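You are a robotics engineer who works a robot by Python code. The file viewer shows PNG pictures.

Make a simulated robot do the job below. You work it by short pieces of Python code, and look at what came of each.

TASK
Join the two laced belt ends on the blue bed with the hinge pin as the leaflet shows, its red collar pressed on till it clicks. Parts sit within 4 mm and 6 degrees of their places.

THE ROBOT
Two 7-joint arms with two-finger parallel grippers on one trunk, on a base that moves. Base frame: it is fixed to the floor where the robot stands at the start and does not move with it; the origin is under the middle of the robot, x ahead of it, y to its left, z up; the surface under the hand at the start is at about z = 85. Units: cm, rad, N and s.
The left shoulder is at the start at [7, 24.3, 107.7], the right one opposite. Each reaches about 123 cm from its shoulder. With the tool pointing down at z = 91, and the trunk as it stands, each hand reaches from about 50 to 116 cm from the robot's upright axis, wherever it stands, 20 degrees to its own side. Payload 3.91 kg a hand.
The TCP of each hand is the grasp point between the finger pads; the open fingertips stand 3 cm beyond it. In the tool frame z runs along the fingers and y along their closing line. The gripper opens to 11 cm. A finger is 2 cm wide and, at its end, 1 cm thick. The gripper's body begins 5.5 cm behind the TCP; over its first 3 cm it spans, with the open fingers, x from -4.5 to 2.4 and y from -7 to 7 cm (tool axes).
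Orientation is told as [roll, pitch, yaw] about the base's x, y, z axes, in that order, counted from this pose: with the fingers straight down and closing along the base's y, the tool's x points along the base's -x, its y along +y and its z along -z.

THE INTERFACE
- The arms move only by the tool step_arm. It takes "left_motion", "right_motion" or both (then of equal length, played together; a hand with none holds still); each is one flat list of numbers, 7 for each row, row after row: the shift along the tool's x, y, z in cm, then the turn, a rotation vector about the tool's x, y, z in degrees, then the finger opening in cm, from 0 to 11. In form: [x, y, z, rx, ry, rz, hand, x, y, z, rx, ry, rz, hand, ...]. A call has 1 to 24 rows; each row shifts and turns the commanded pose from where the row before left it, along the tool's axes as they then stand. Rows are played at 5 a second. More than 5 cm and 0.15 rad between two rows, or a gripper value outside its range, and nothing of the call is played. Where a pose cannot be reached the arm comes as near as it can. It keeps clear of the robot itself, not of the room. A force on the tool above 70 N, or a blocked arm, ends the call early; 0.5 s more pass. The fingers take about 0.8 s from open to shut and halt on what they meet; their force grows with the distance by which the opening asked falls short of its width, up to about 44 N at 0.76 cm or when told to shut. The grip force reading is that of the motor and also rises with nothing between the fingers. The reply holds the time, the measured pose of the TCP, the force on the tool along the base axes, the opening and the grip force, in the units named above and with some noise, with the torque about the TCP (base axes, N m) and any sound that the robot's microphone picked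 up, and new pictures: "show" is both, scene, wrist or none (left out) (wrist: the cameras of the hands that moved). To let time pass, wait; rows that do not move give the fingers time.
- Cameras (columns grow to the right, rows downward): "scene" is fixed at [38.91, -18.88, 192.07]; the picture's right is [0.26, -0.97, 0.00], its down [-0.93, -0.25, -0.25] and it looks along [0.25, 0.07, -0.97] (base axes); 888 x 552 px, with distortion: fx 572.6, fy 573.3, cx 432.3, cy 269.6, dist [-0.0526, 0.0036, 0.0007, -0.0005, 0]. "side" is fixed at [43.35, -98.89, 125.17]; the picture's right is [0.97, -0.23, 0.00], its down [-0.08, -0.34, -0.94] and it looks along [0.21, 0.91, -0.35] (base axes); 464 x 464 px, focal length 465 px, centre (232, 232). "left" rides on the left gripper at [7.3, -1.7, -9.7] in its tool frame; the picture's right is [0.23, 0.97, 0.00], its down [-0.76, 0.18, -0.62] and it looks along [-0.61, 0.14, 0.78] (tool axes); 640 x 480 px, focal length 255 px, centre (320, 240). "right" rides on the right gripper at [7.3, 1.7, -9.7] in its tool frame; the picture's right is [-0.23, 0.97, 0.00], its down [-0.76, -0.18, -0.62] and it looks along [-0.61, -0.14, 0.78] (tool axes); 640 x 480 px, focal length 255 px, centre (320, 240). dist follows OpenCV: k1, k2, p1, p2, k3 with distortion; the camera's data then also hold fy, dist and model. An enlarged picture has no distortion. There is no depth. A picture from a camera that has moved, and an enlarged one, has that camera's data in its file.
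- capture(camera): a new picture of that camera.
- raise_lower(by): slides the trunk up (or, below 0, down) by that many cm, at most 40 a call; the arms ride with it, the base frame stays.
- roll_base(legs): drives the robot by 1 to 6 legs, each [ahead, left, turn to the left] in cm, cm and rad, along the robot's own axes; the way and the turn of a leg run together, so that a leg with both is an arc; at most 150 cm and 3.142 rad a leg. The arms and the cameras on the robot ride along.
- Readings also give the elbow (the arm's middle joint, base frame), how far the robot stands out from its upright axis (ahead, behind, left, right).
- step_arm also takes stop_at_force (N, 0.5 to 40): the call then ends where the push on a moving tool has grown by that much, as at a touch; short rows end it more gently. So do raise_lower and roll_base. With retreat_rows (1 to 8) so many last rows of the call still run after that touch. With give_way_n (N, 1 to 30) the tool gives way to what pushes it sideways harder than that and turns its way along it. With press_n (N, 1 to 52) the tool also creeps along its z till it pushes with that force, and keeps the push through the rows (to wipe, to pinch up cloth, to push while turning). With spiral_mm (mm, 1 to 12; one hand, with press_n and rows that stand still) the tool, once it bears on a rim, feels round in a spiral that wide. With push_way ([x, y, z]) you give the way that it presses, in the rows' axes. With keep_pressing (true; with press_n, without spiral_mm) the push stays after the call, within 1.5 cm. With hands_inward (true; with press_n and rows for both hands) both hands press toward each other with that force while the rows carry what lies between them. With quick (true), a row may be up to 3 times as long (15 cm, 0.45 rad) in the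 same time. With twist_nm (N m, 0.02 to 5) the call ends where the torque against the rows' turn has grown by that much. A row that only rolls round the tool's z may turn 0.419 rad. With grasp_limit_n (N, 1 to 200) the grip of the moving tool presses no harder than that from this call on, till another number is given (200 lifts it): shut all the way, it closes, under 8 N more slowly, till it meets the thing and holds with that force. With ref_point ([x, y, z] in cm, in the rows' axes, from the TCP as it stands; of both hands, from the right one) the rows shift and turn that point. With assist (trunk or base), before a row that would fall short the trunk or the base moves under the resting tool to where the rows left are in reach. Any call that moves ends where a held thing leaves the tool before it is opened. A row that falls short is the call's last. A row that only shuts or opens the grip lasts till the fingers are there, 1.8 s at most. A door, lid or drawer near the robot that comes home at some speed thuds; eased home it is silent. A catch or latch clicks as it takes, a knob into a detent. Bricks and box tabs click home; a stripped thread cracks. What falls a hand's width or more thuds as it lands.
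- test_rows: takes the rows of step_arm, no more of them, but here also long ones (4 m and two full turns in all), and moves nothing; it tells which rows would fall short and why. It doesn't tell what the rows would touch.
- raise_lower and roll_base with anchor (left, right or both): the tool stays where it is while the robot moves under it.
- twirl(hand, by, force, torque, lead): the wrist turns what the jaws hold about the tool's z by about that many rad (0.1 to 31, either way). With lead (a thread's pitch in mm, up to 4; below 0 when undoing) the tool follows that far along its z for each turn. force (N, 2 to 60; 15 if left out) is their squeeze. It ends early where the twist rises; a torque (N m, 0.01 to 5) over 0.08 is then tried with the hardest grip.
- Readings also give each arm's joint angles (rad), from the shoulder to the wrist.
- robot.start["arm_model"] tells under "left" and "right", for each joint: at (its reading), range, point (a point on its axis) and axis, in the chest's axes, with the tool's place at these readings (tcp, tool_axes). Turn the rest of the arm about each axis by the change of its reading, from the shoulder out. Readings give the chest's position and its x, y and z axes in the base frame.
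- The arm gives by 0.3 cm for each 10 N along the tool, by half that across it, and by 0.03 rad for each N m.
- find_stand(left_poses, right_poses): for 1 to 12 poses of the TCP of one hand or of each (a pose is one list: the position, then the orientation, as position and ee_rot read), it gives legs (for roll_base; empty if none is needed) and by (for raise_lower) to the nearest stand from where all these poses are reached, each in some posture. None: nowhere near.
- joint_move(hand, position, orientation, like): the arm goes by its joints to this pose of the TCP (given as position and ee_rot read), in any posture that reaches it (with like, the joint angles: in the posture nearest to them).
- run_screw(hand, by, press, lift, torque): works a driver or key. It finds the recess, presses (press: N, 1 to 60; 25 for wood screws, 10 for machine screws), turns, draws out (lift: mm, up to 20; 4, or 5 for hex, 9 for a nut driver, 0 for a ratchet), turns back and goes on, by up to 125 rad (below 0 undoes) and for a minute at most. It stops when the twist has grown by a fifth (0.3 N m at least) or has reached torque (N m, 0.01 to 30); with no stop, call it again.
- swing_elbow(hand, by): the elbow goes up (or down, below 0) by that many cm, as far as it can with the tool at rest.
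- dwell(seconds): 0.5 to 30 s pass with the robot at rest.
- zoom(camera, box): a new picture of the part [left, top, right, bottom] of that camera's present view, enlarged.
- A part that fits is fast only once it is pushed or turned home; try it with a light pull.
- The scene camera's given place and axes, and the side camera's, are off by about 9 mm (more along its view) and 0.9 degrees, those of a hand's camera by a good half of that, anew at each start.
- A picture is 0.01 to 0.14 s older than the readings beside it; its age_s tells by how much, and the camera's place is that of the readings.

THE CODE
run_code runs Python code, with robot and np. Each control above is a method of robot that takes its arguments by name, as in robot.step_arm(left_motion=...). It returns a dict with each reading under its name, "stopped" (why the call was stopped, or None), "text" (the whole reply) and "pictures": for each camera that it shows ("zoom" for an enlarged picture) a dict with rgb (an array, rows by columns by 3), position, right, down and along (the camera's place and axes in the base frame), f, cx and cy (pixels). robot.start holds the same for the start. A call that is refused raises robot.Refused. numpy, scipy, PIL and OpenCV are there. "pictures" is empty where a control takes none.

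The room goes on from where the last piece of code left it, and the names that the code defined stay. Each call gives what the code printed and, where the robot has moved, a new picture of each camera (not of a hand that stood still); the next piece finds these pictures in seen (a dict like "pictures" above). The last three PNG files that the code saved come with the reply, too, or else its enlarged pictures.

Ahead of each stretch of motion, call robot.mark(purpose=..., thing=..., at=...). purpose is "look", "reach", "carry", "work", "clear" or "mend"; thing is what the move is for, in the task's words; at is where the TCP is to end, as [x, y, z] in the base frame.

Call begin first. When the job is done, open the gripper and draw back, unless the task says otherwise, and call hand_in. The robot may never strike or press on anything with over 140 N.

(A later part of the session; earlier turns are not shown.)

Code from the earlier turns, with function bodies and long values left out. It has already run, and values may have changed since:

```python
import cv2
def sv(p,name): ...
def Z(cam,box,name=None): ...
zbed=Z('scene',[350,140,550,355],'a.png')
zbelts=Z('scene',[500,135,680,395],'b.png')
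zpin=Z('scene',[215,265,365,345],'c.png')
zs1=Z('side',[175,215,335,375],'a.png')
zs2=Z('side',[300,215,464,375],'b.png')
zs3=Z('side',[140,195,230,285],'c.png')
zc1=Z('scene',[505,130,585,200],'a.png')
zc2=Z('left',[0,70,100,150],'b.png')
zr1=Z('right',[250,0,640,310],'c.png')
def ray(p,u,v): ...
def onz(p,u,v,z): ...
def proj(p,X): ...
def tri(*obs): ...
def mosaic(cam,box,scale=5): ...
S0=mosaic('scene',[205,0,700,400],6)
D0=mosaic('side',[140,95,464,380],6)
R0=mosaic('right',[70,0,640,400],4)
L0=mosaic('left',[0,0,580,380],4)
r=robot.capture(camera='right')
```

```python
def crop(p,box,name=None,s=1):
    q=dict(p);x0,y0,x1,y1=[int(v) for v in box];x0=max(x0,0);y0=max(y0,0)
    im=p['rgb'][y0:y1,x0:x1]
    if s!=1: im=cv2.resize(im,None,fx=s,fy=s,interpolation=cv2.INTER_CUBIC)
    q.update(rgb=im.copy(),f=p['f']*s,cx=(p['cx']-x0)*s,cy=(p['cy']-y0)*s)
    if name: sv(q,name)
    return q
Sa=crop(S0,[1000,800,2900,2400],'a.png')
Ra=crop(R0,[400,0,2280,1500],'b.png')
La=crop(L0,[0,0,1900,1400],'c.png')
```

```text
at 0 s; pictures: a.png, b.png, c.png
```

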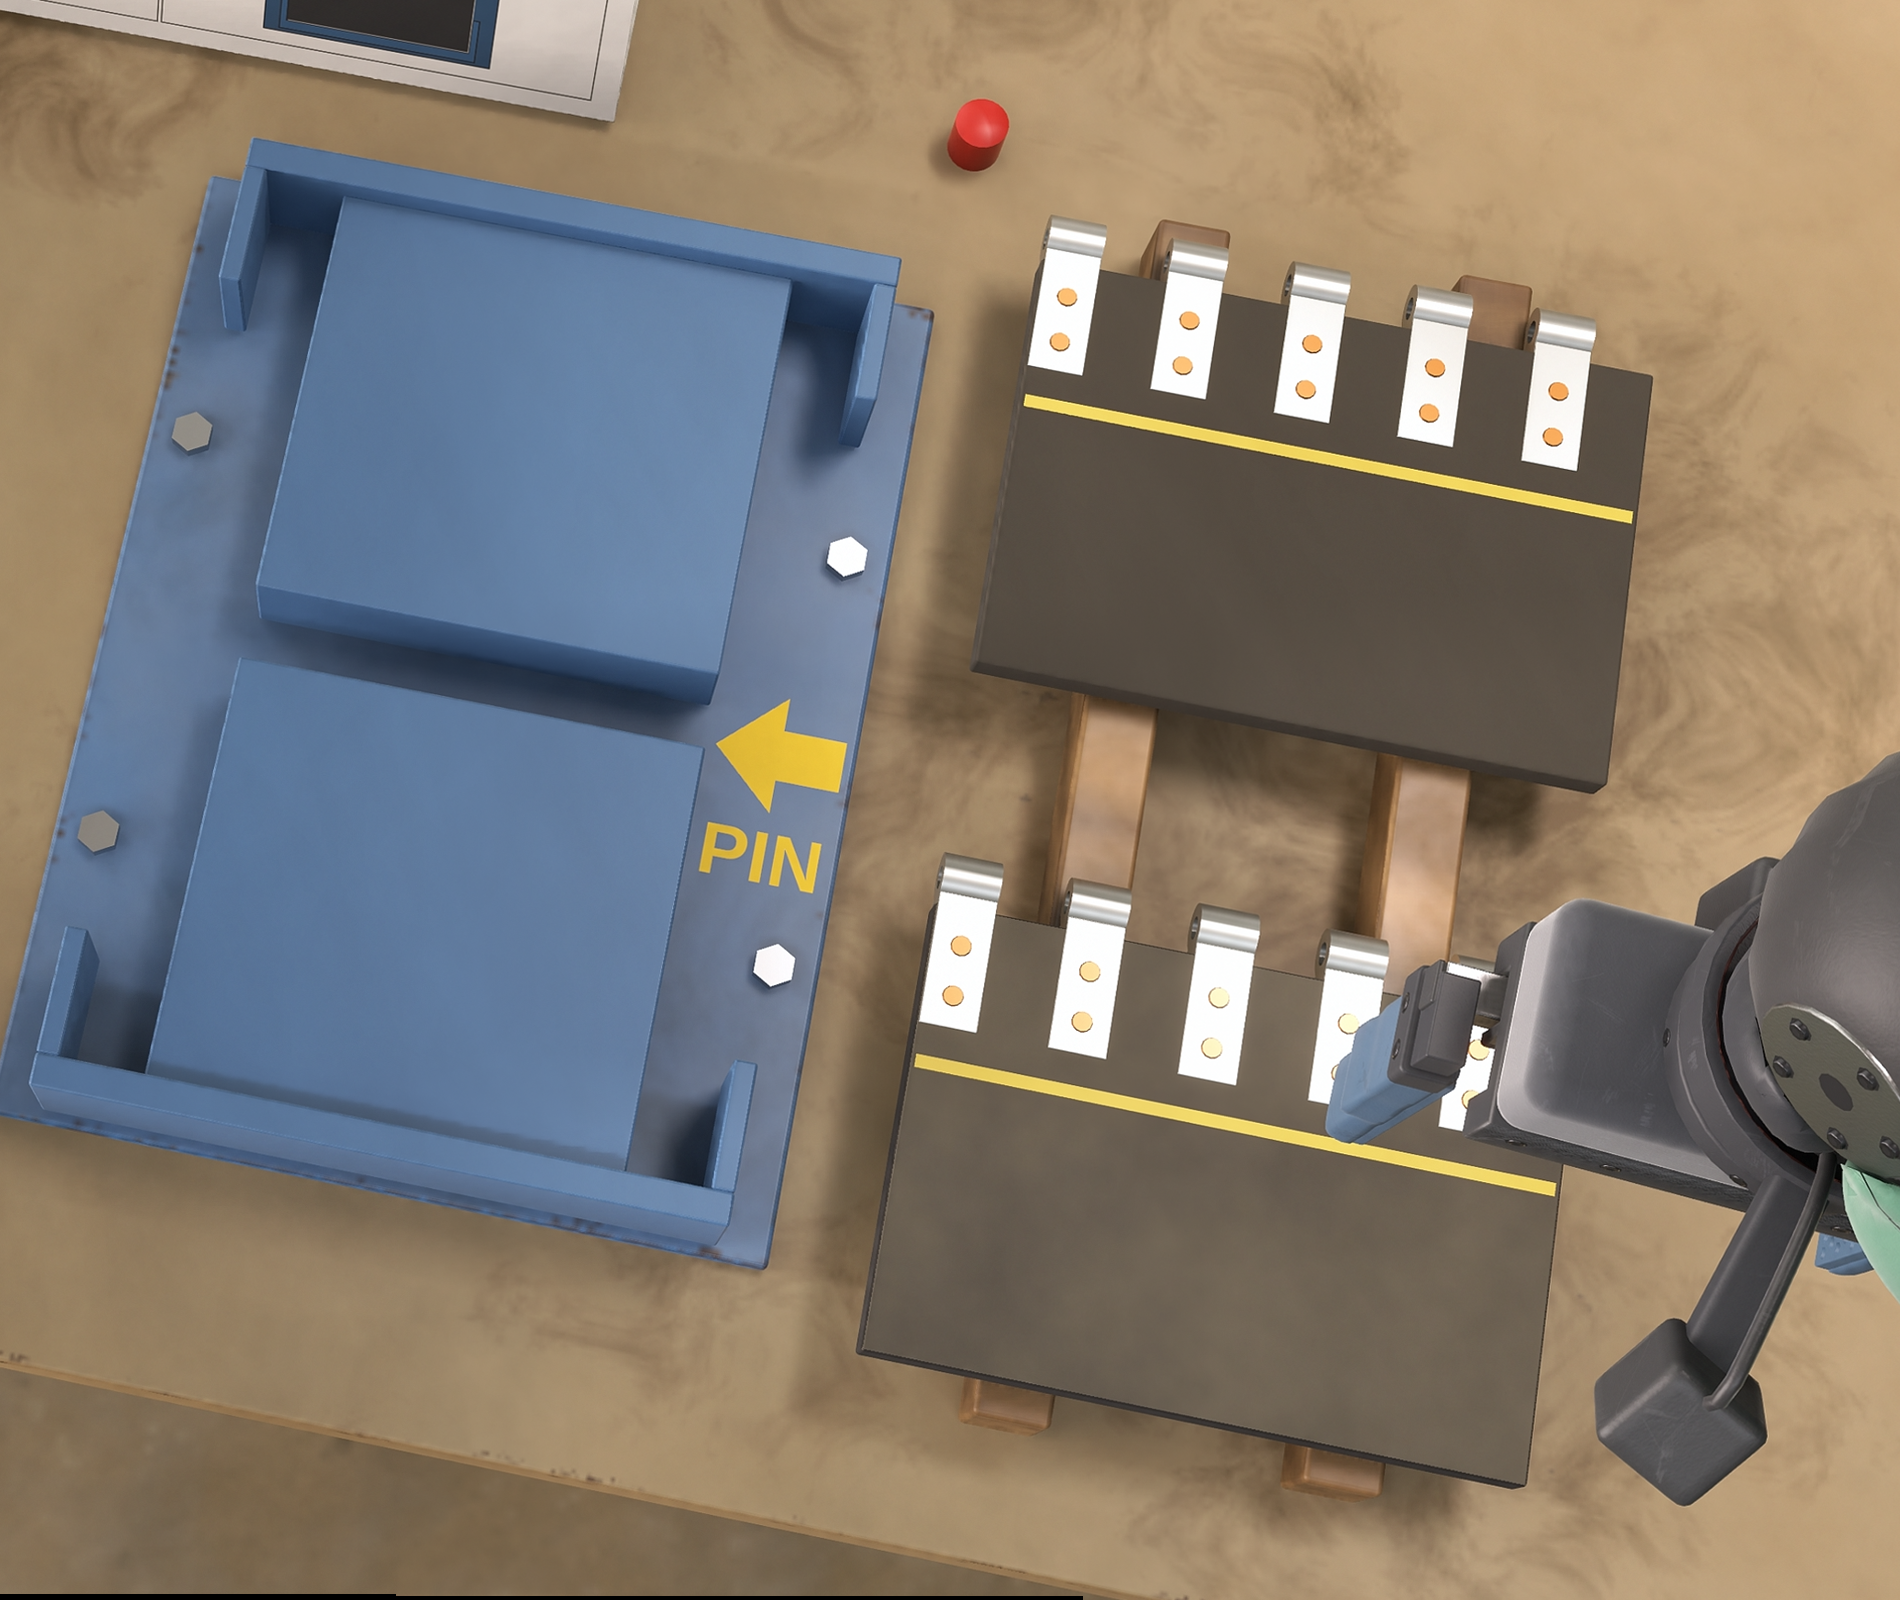

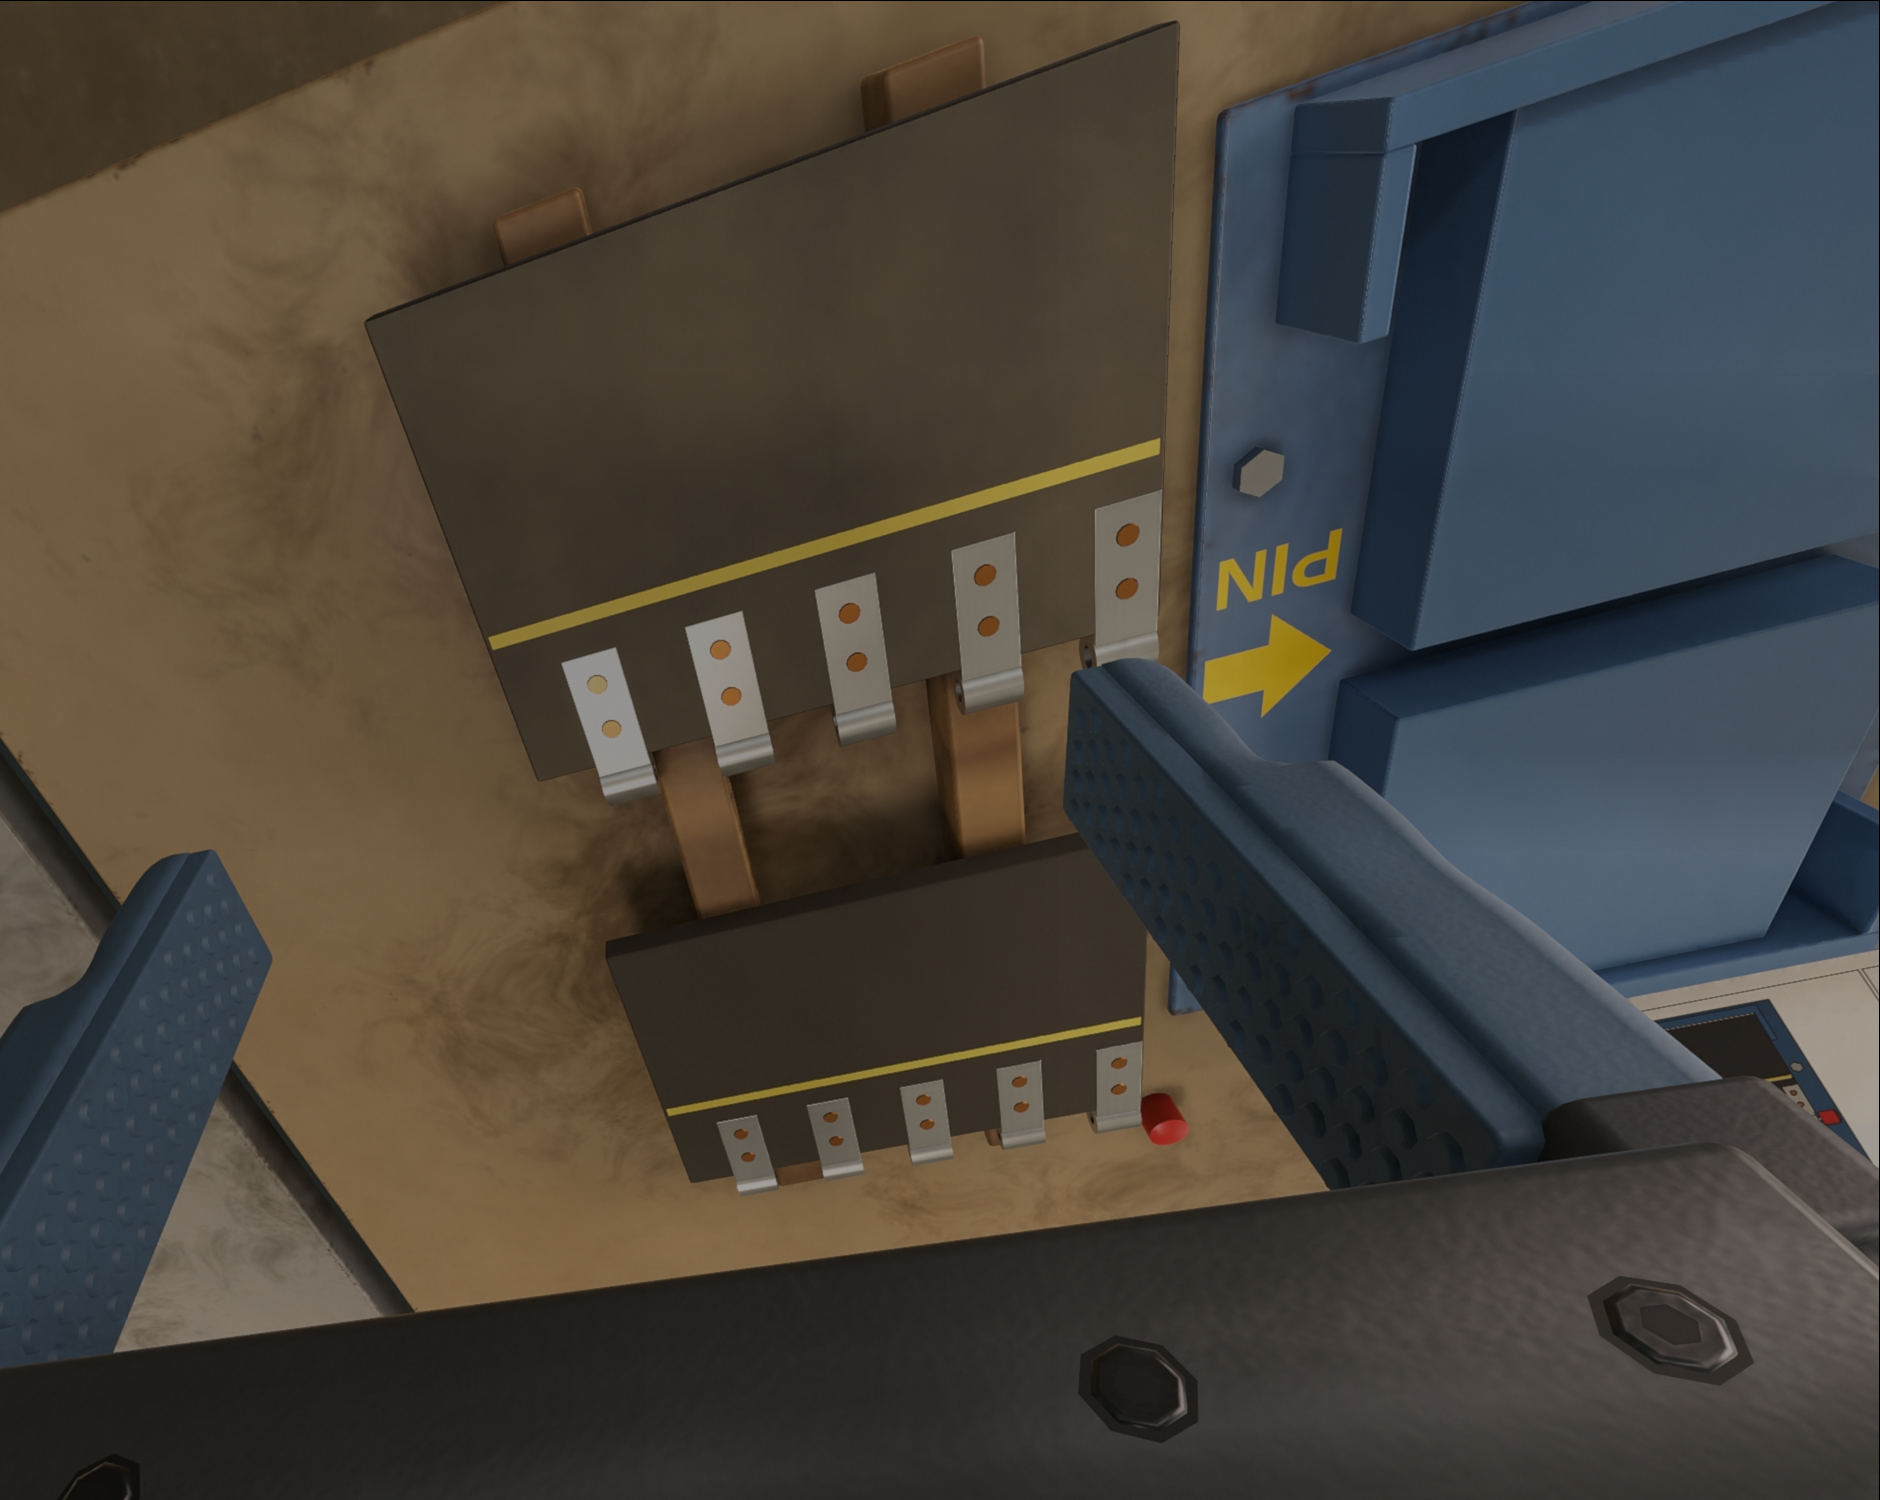

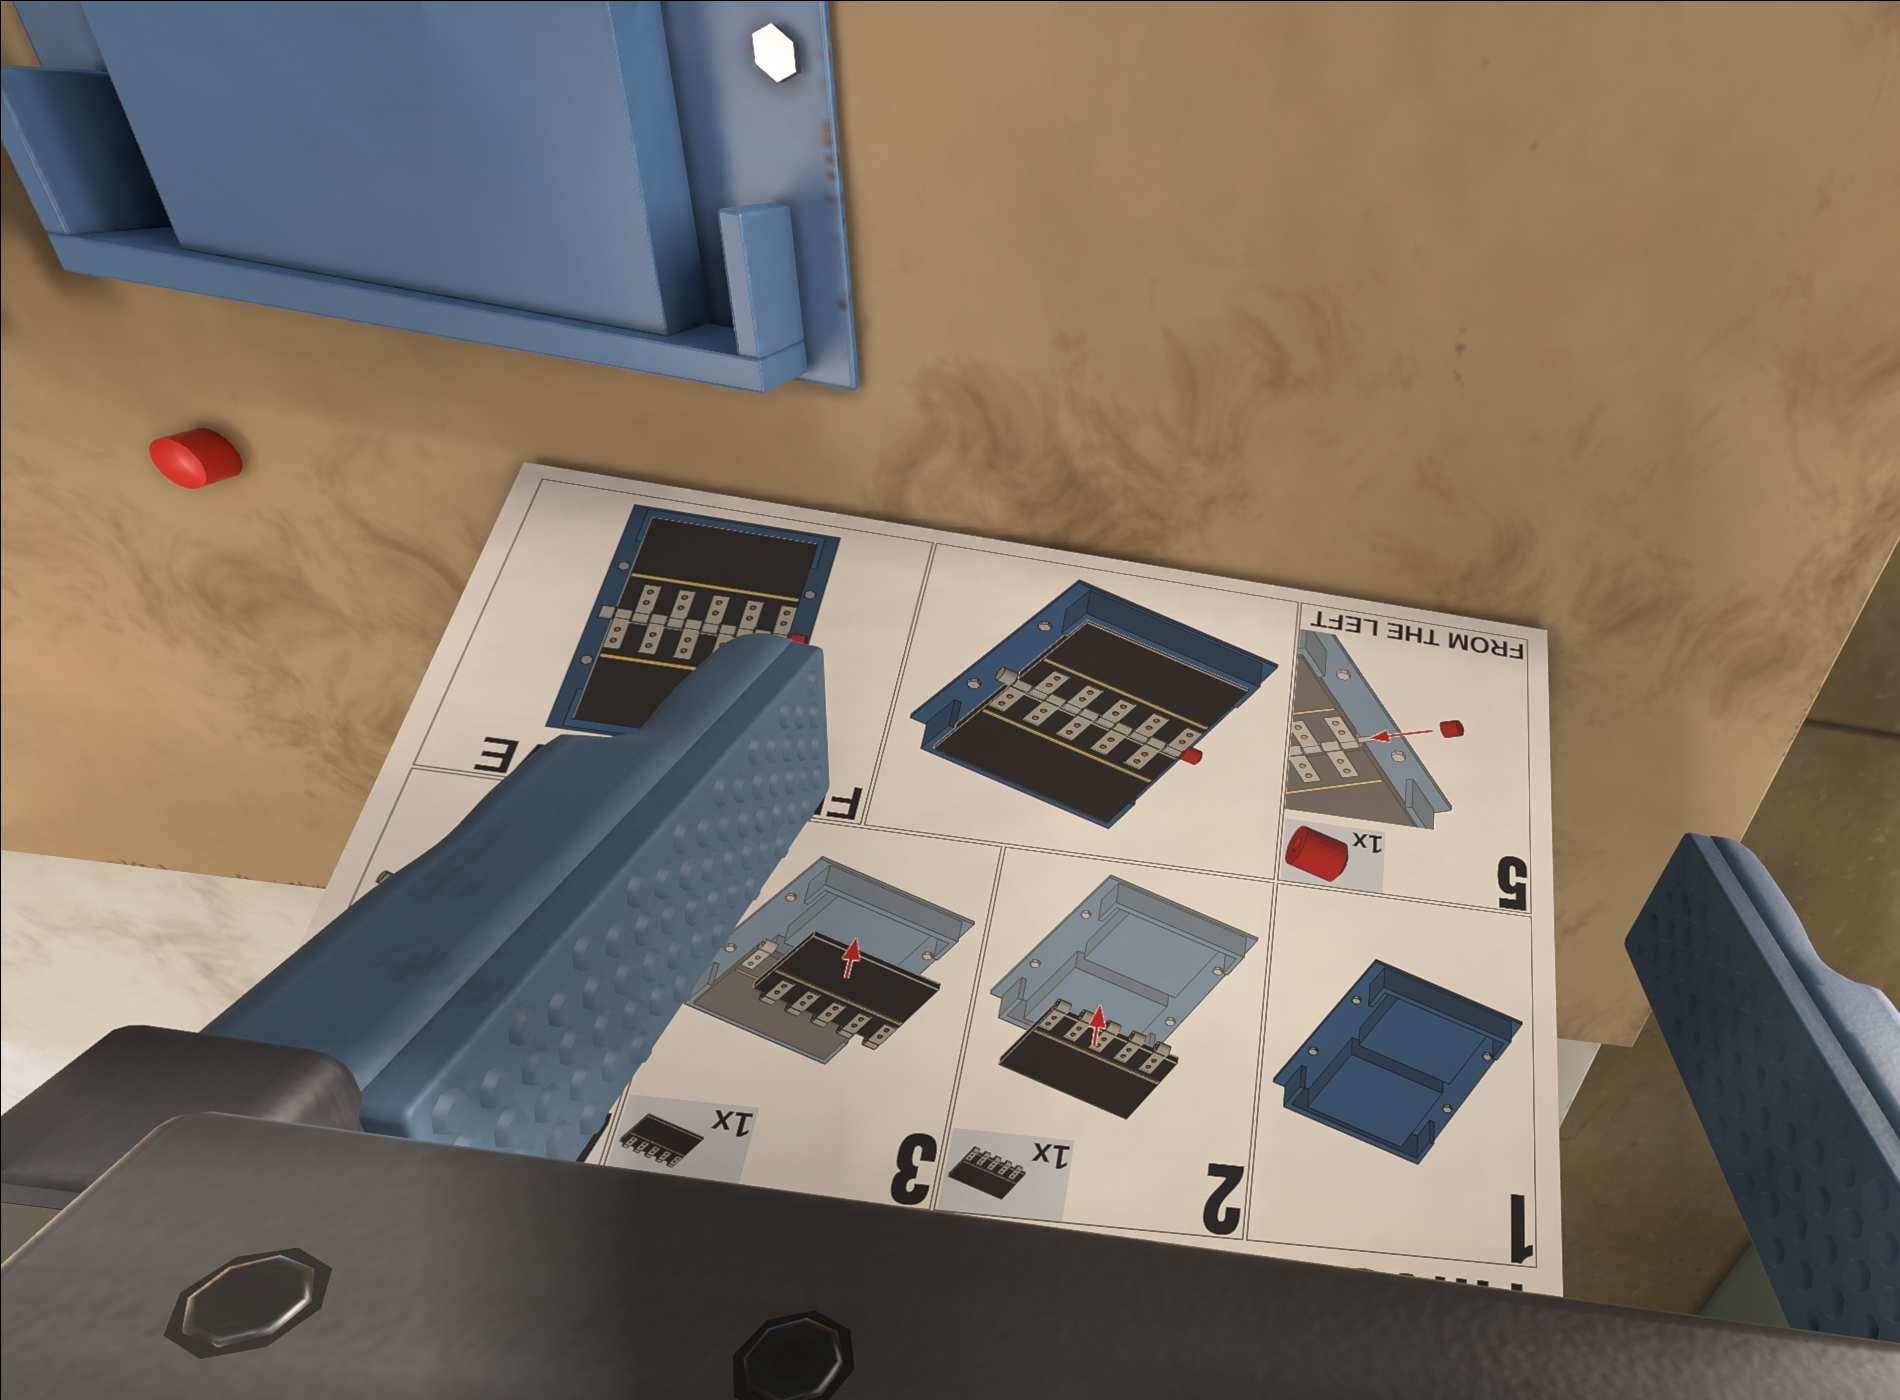

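```python
Sb=crop(S0,[0,0,1900,1000],'a.png')
Sc=crop(S0,[50,1650,1000,2100],'b.png',2)
Rb=crop(R0,[0,800,900,1600],'c.png')
```

```text
at 0 s; pictures: a.png, b.png, c.png
```

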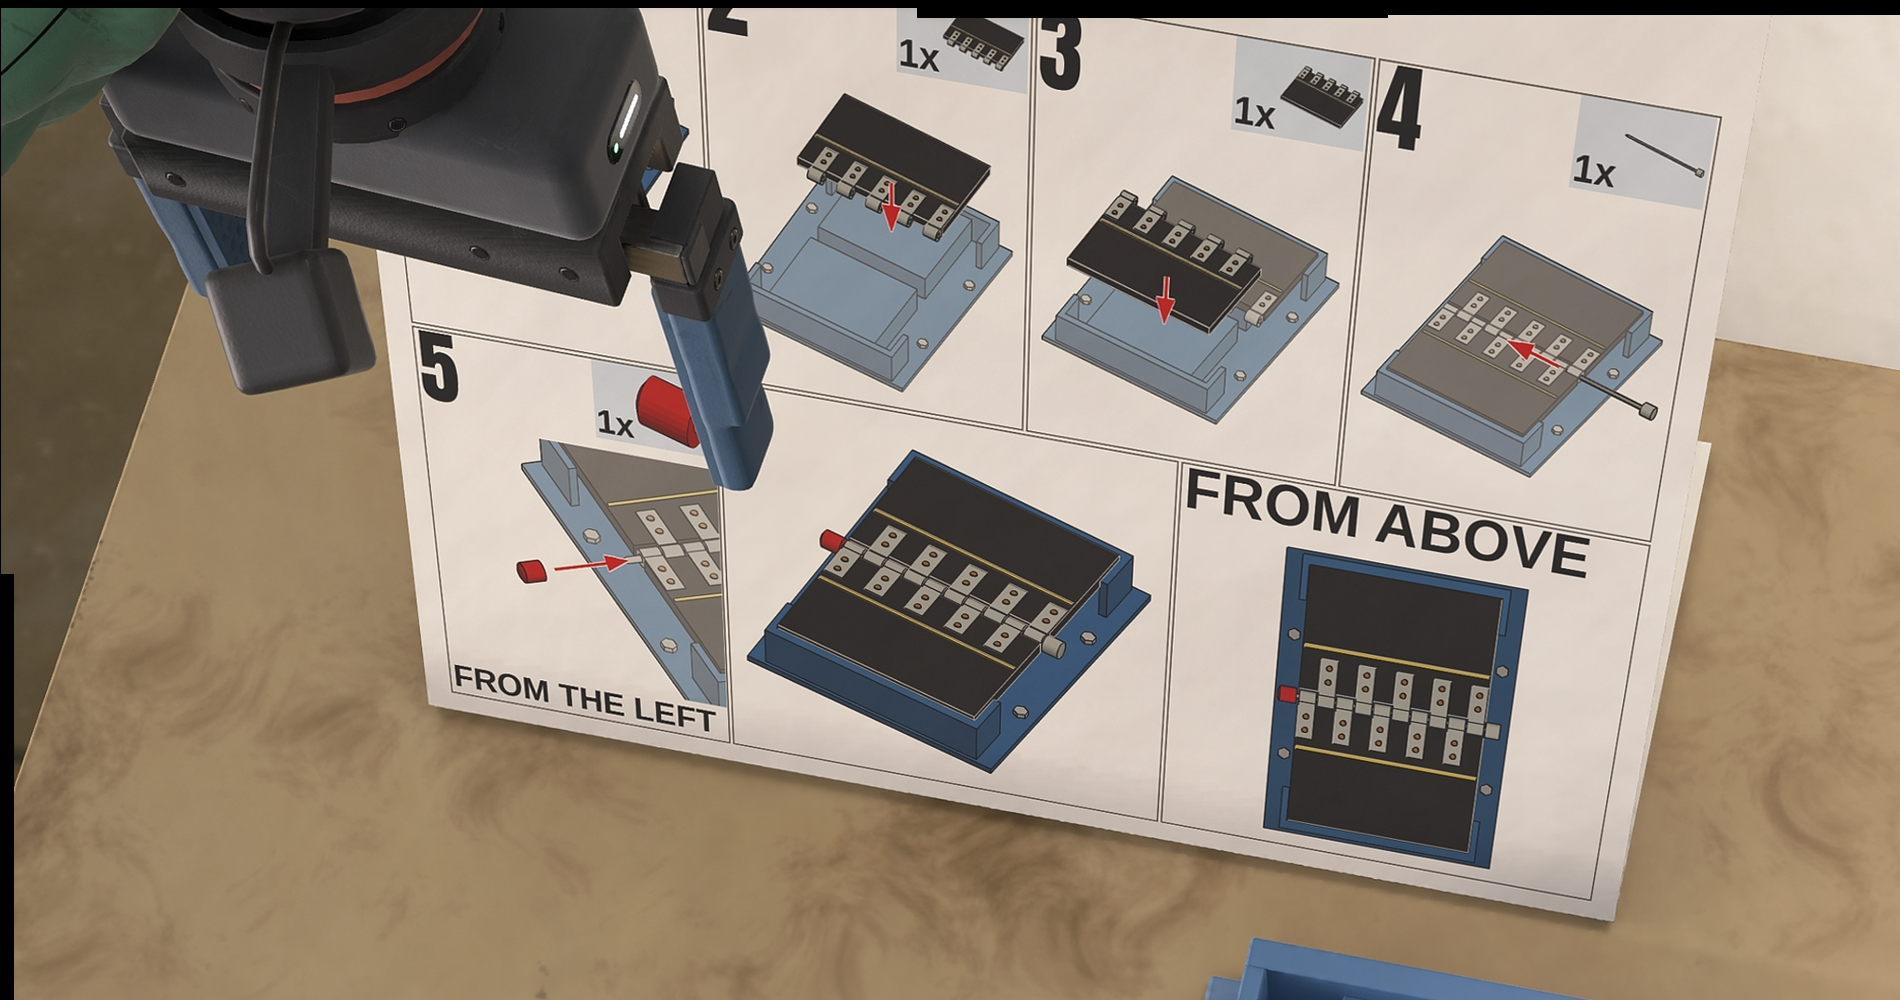

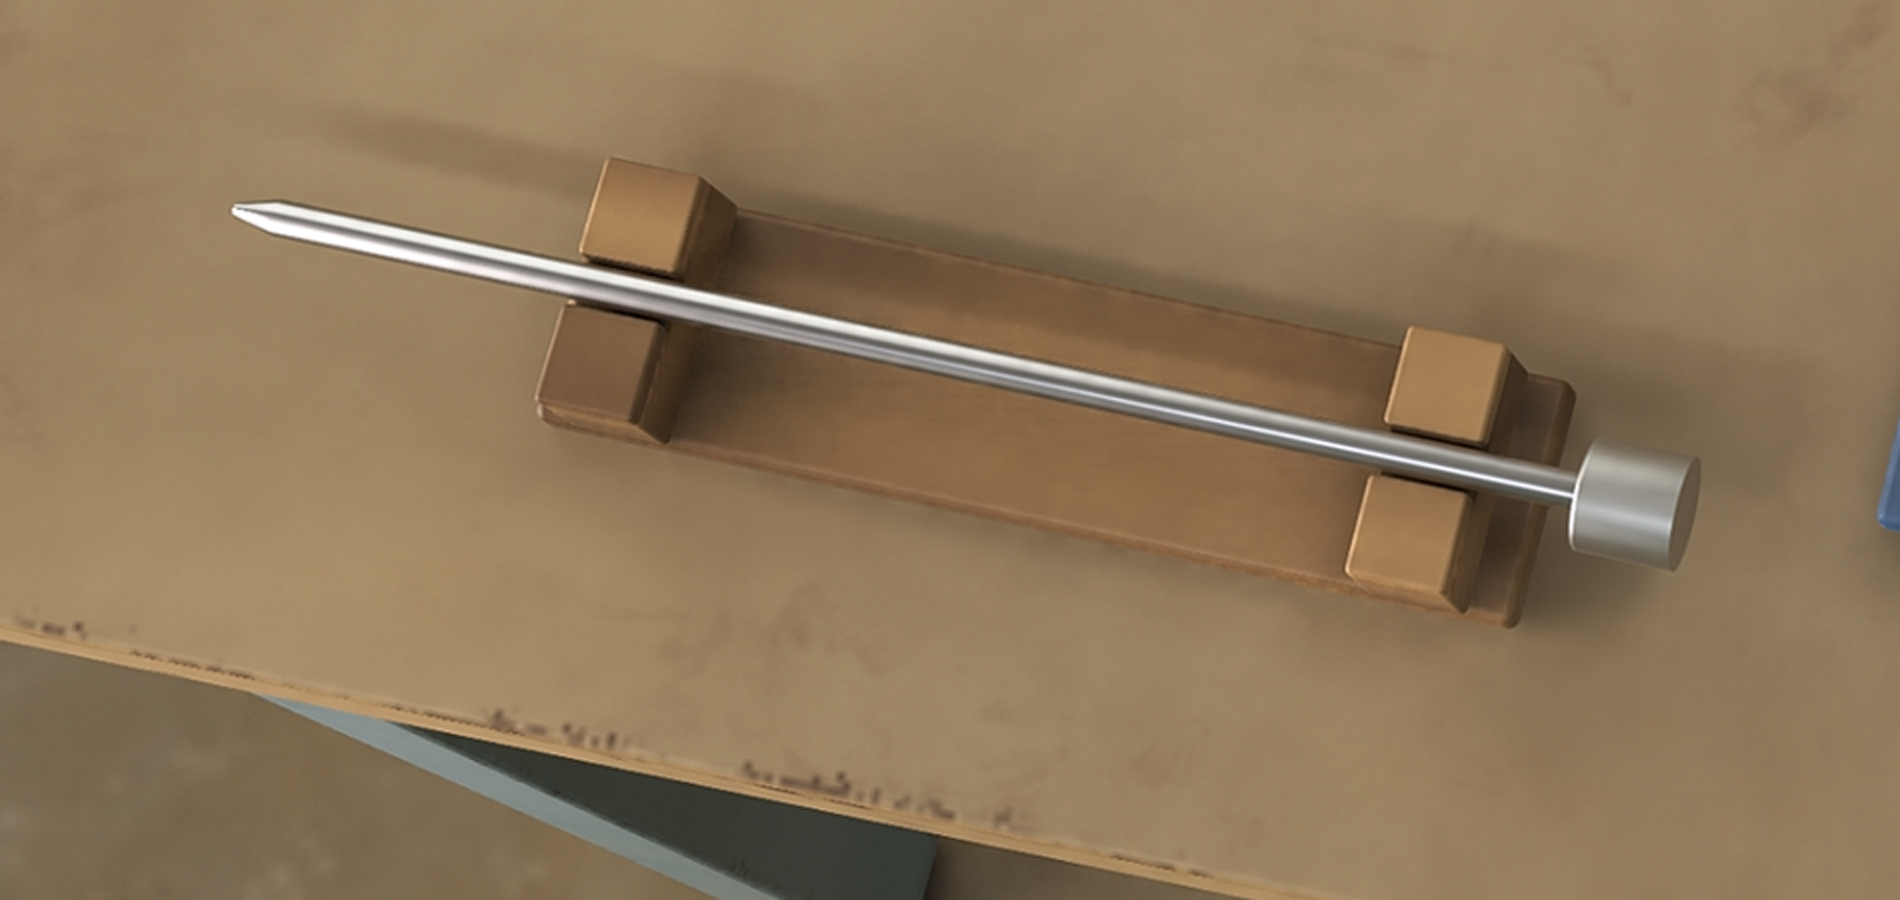

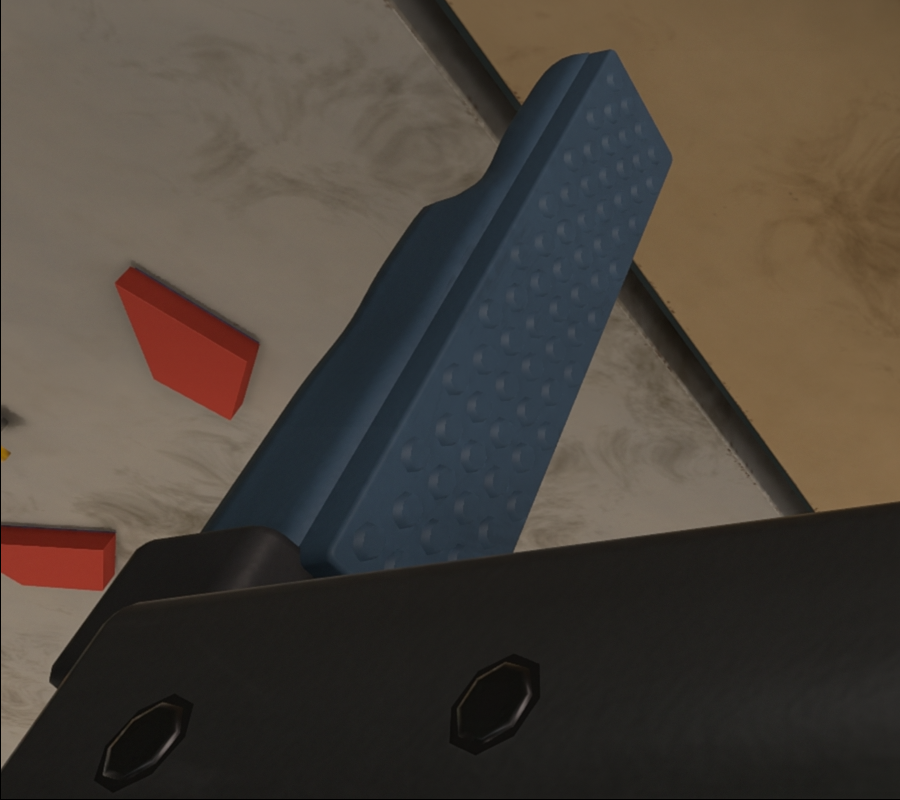

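```python
Lb=crop(L0,[1500,750,2320,1520],'a.png')
Db=crop(D0,[520,0,1000,760],'b.png',2)
Sd=crop(S0,[2300,1650,3002,2150],'c.png',2)
```

```text
at 0 s; pictures: a.png, b.png, c.png
```

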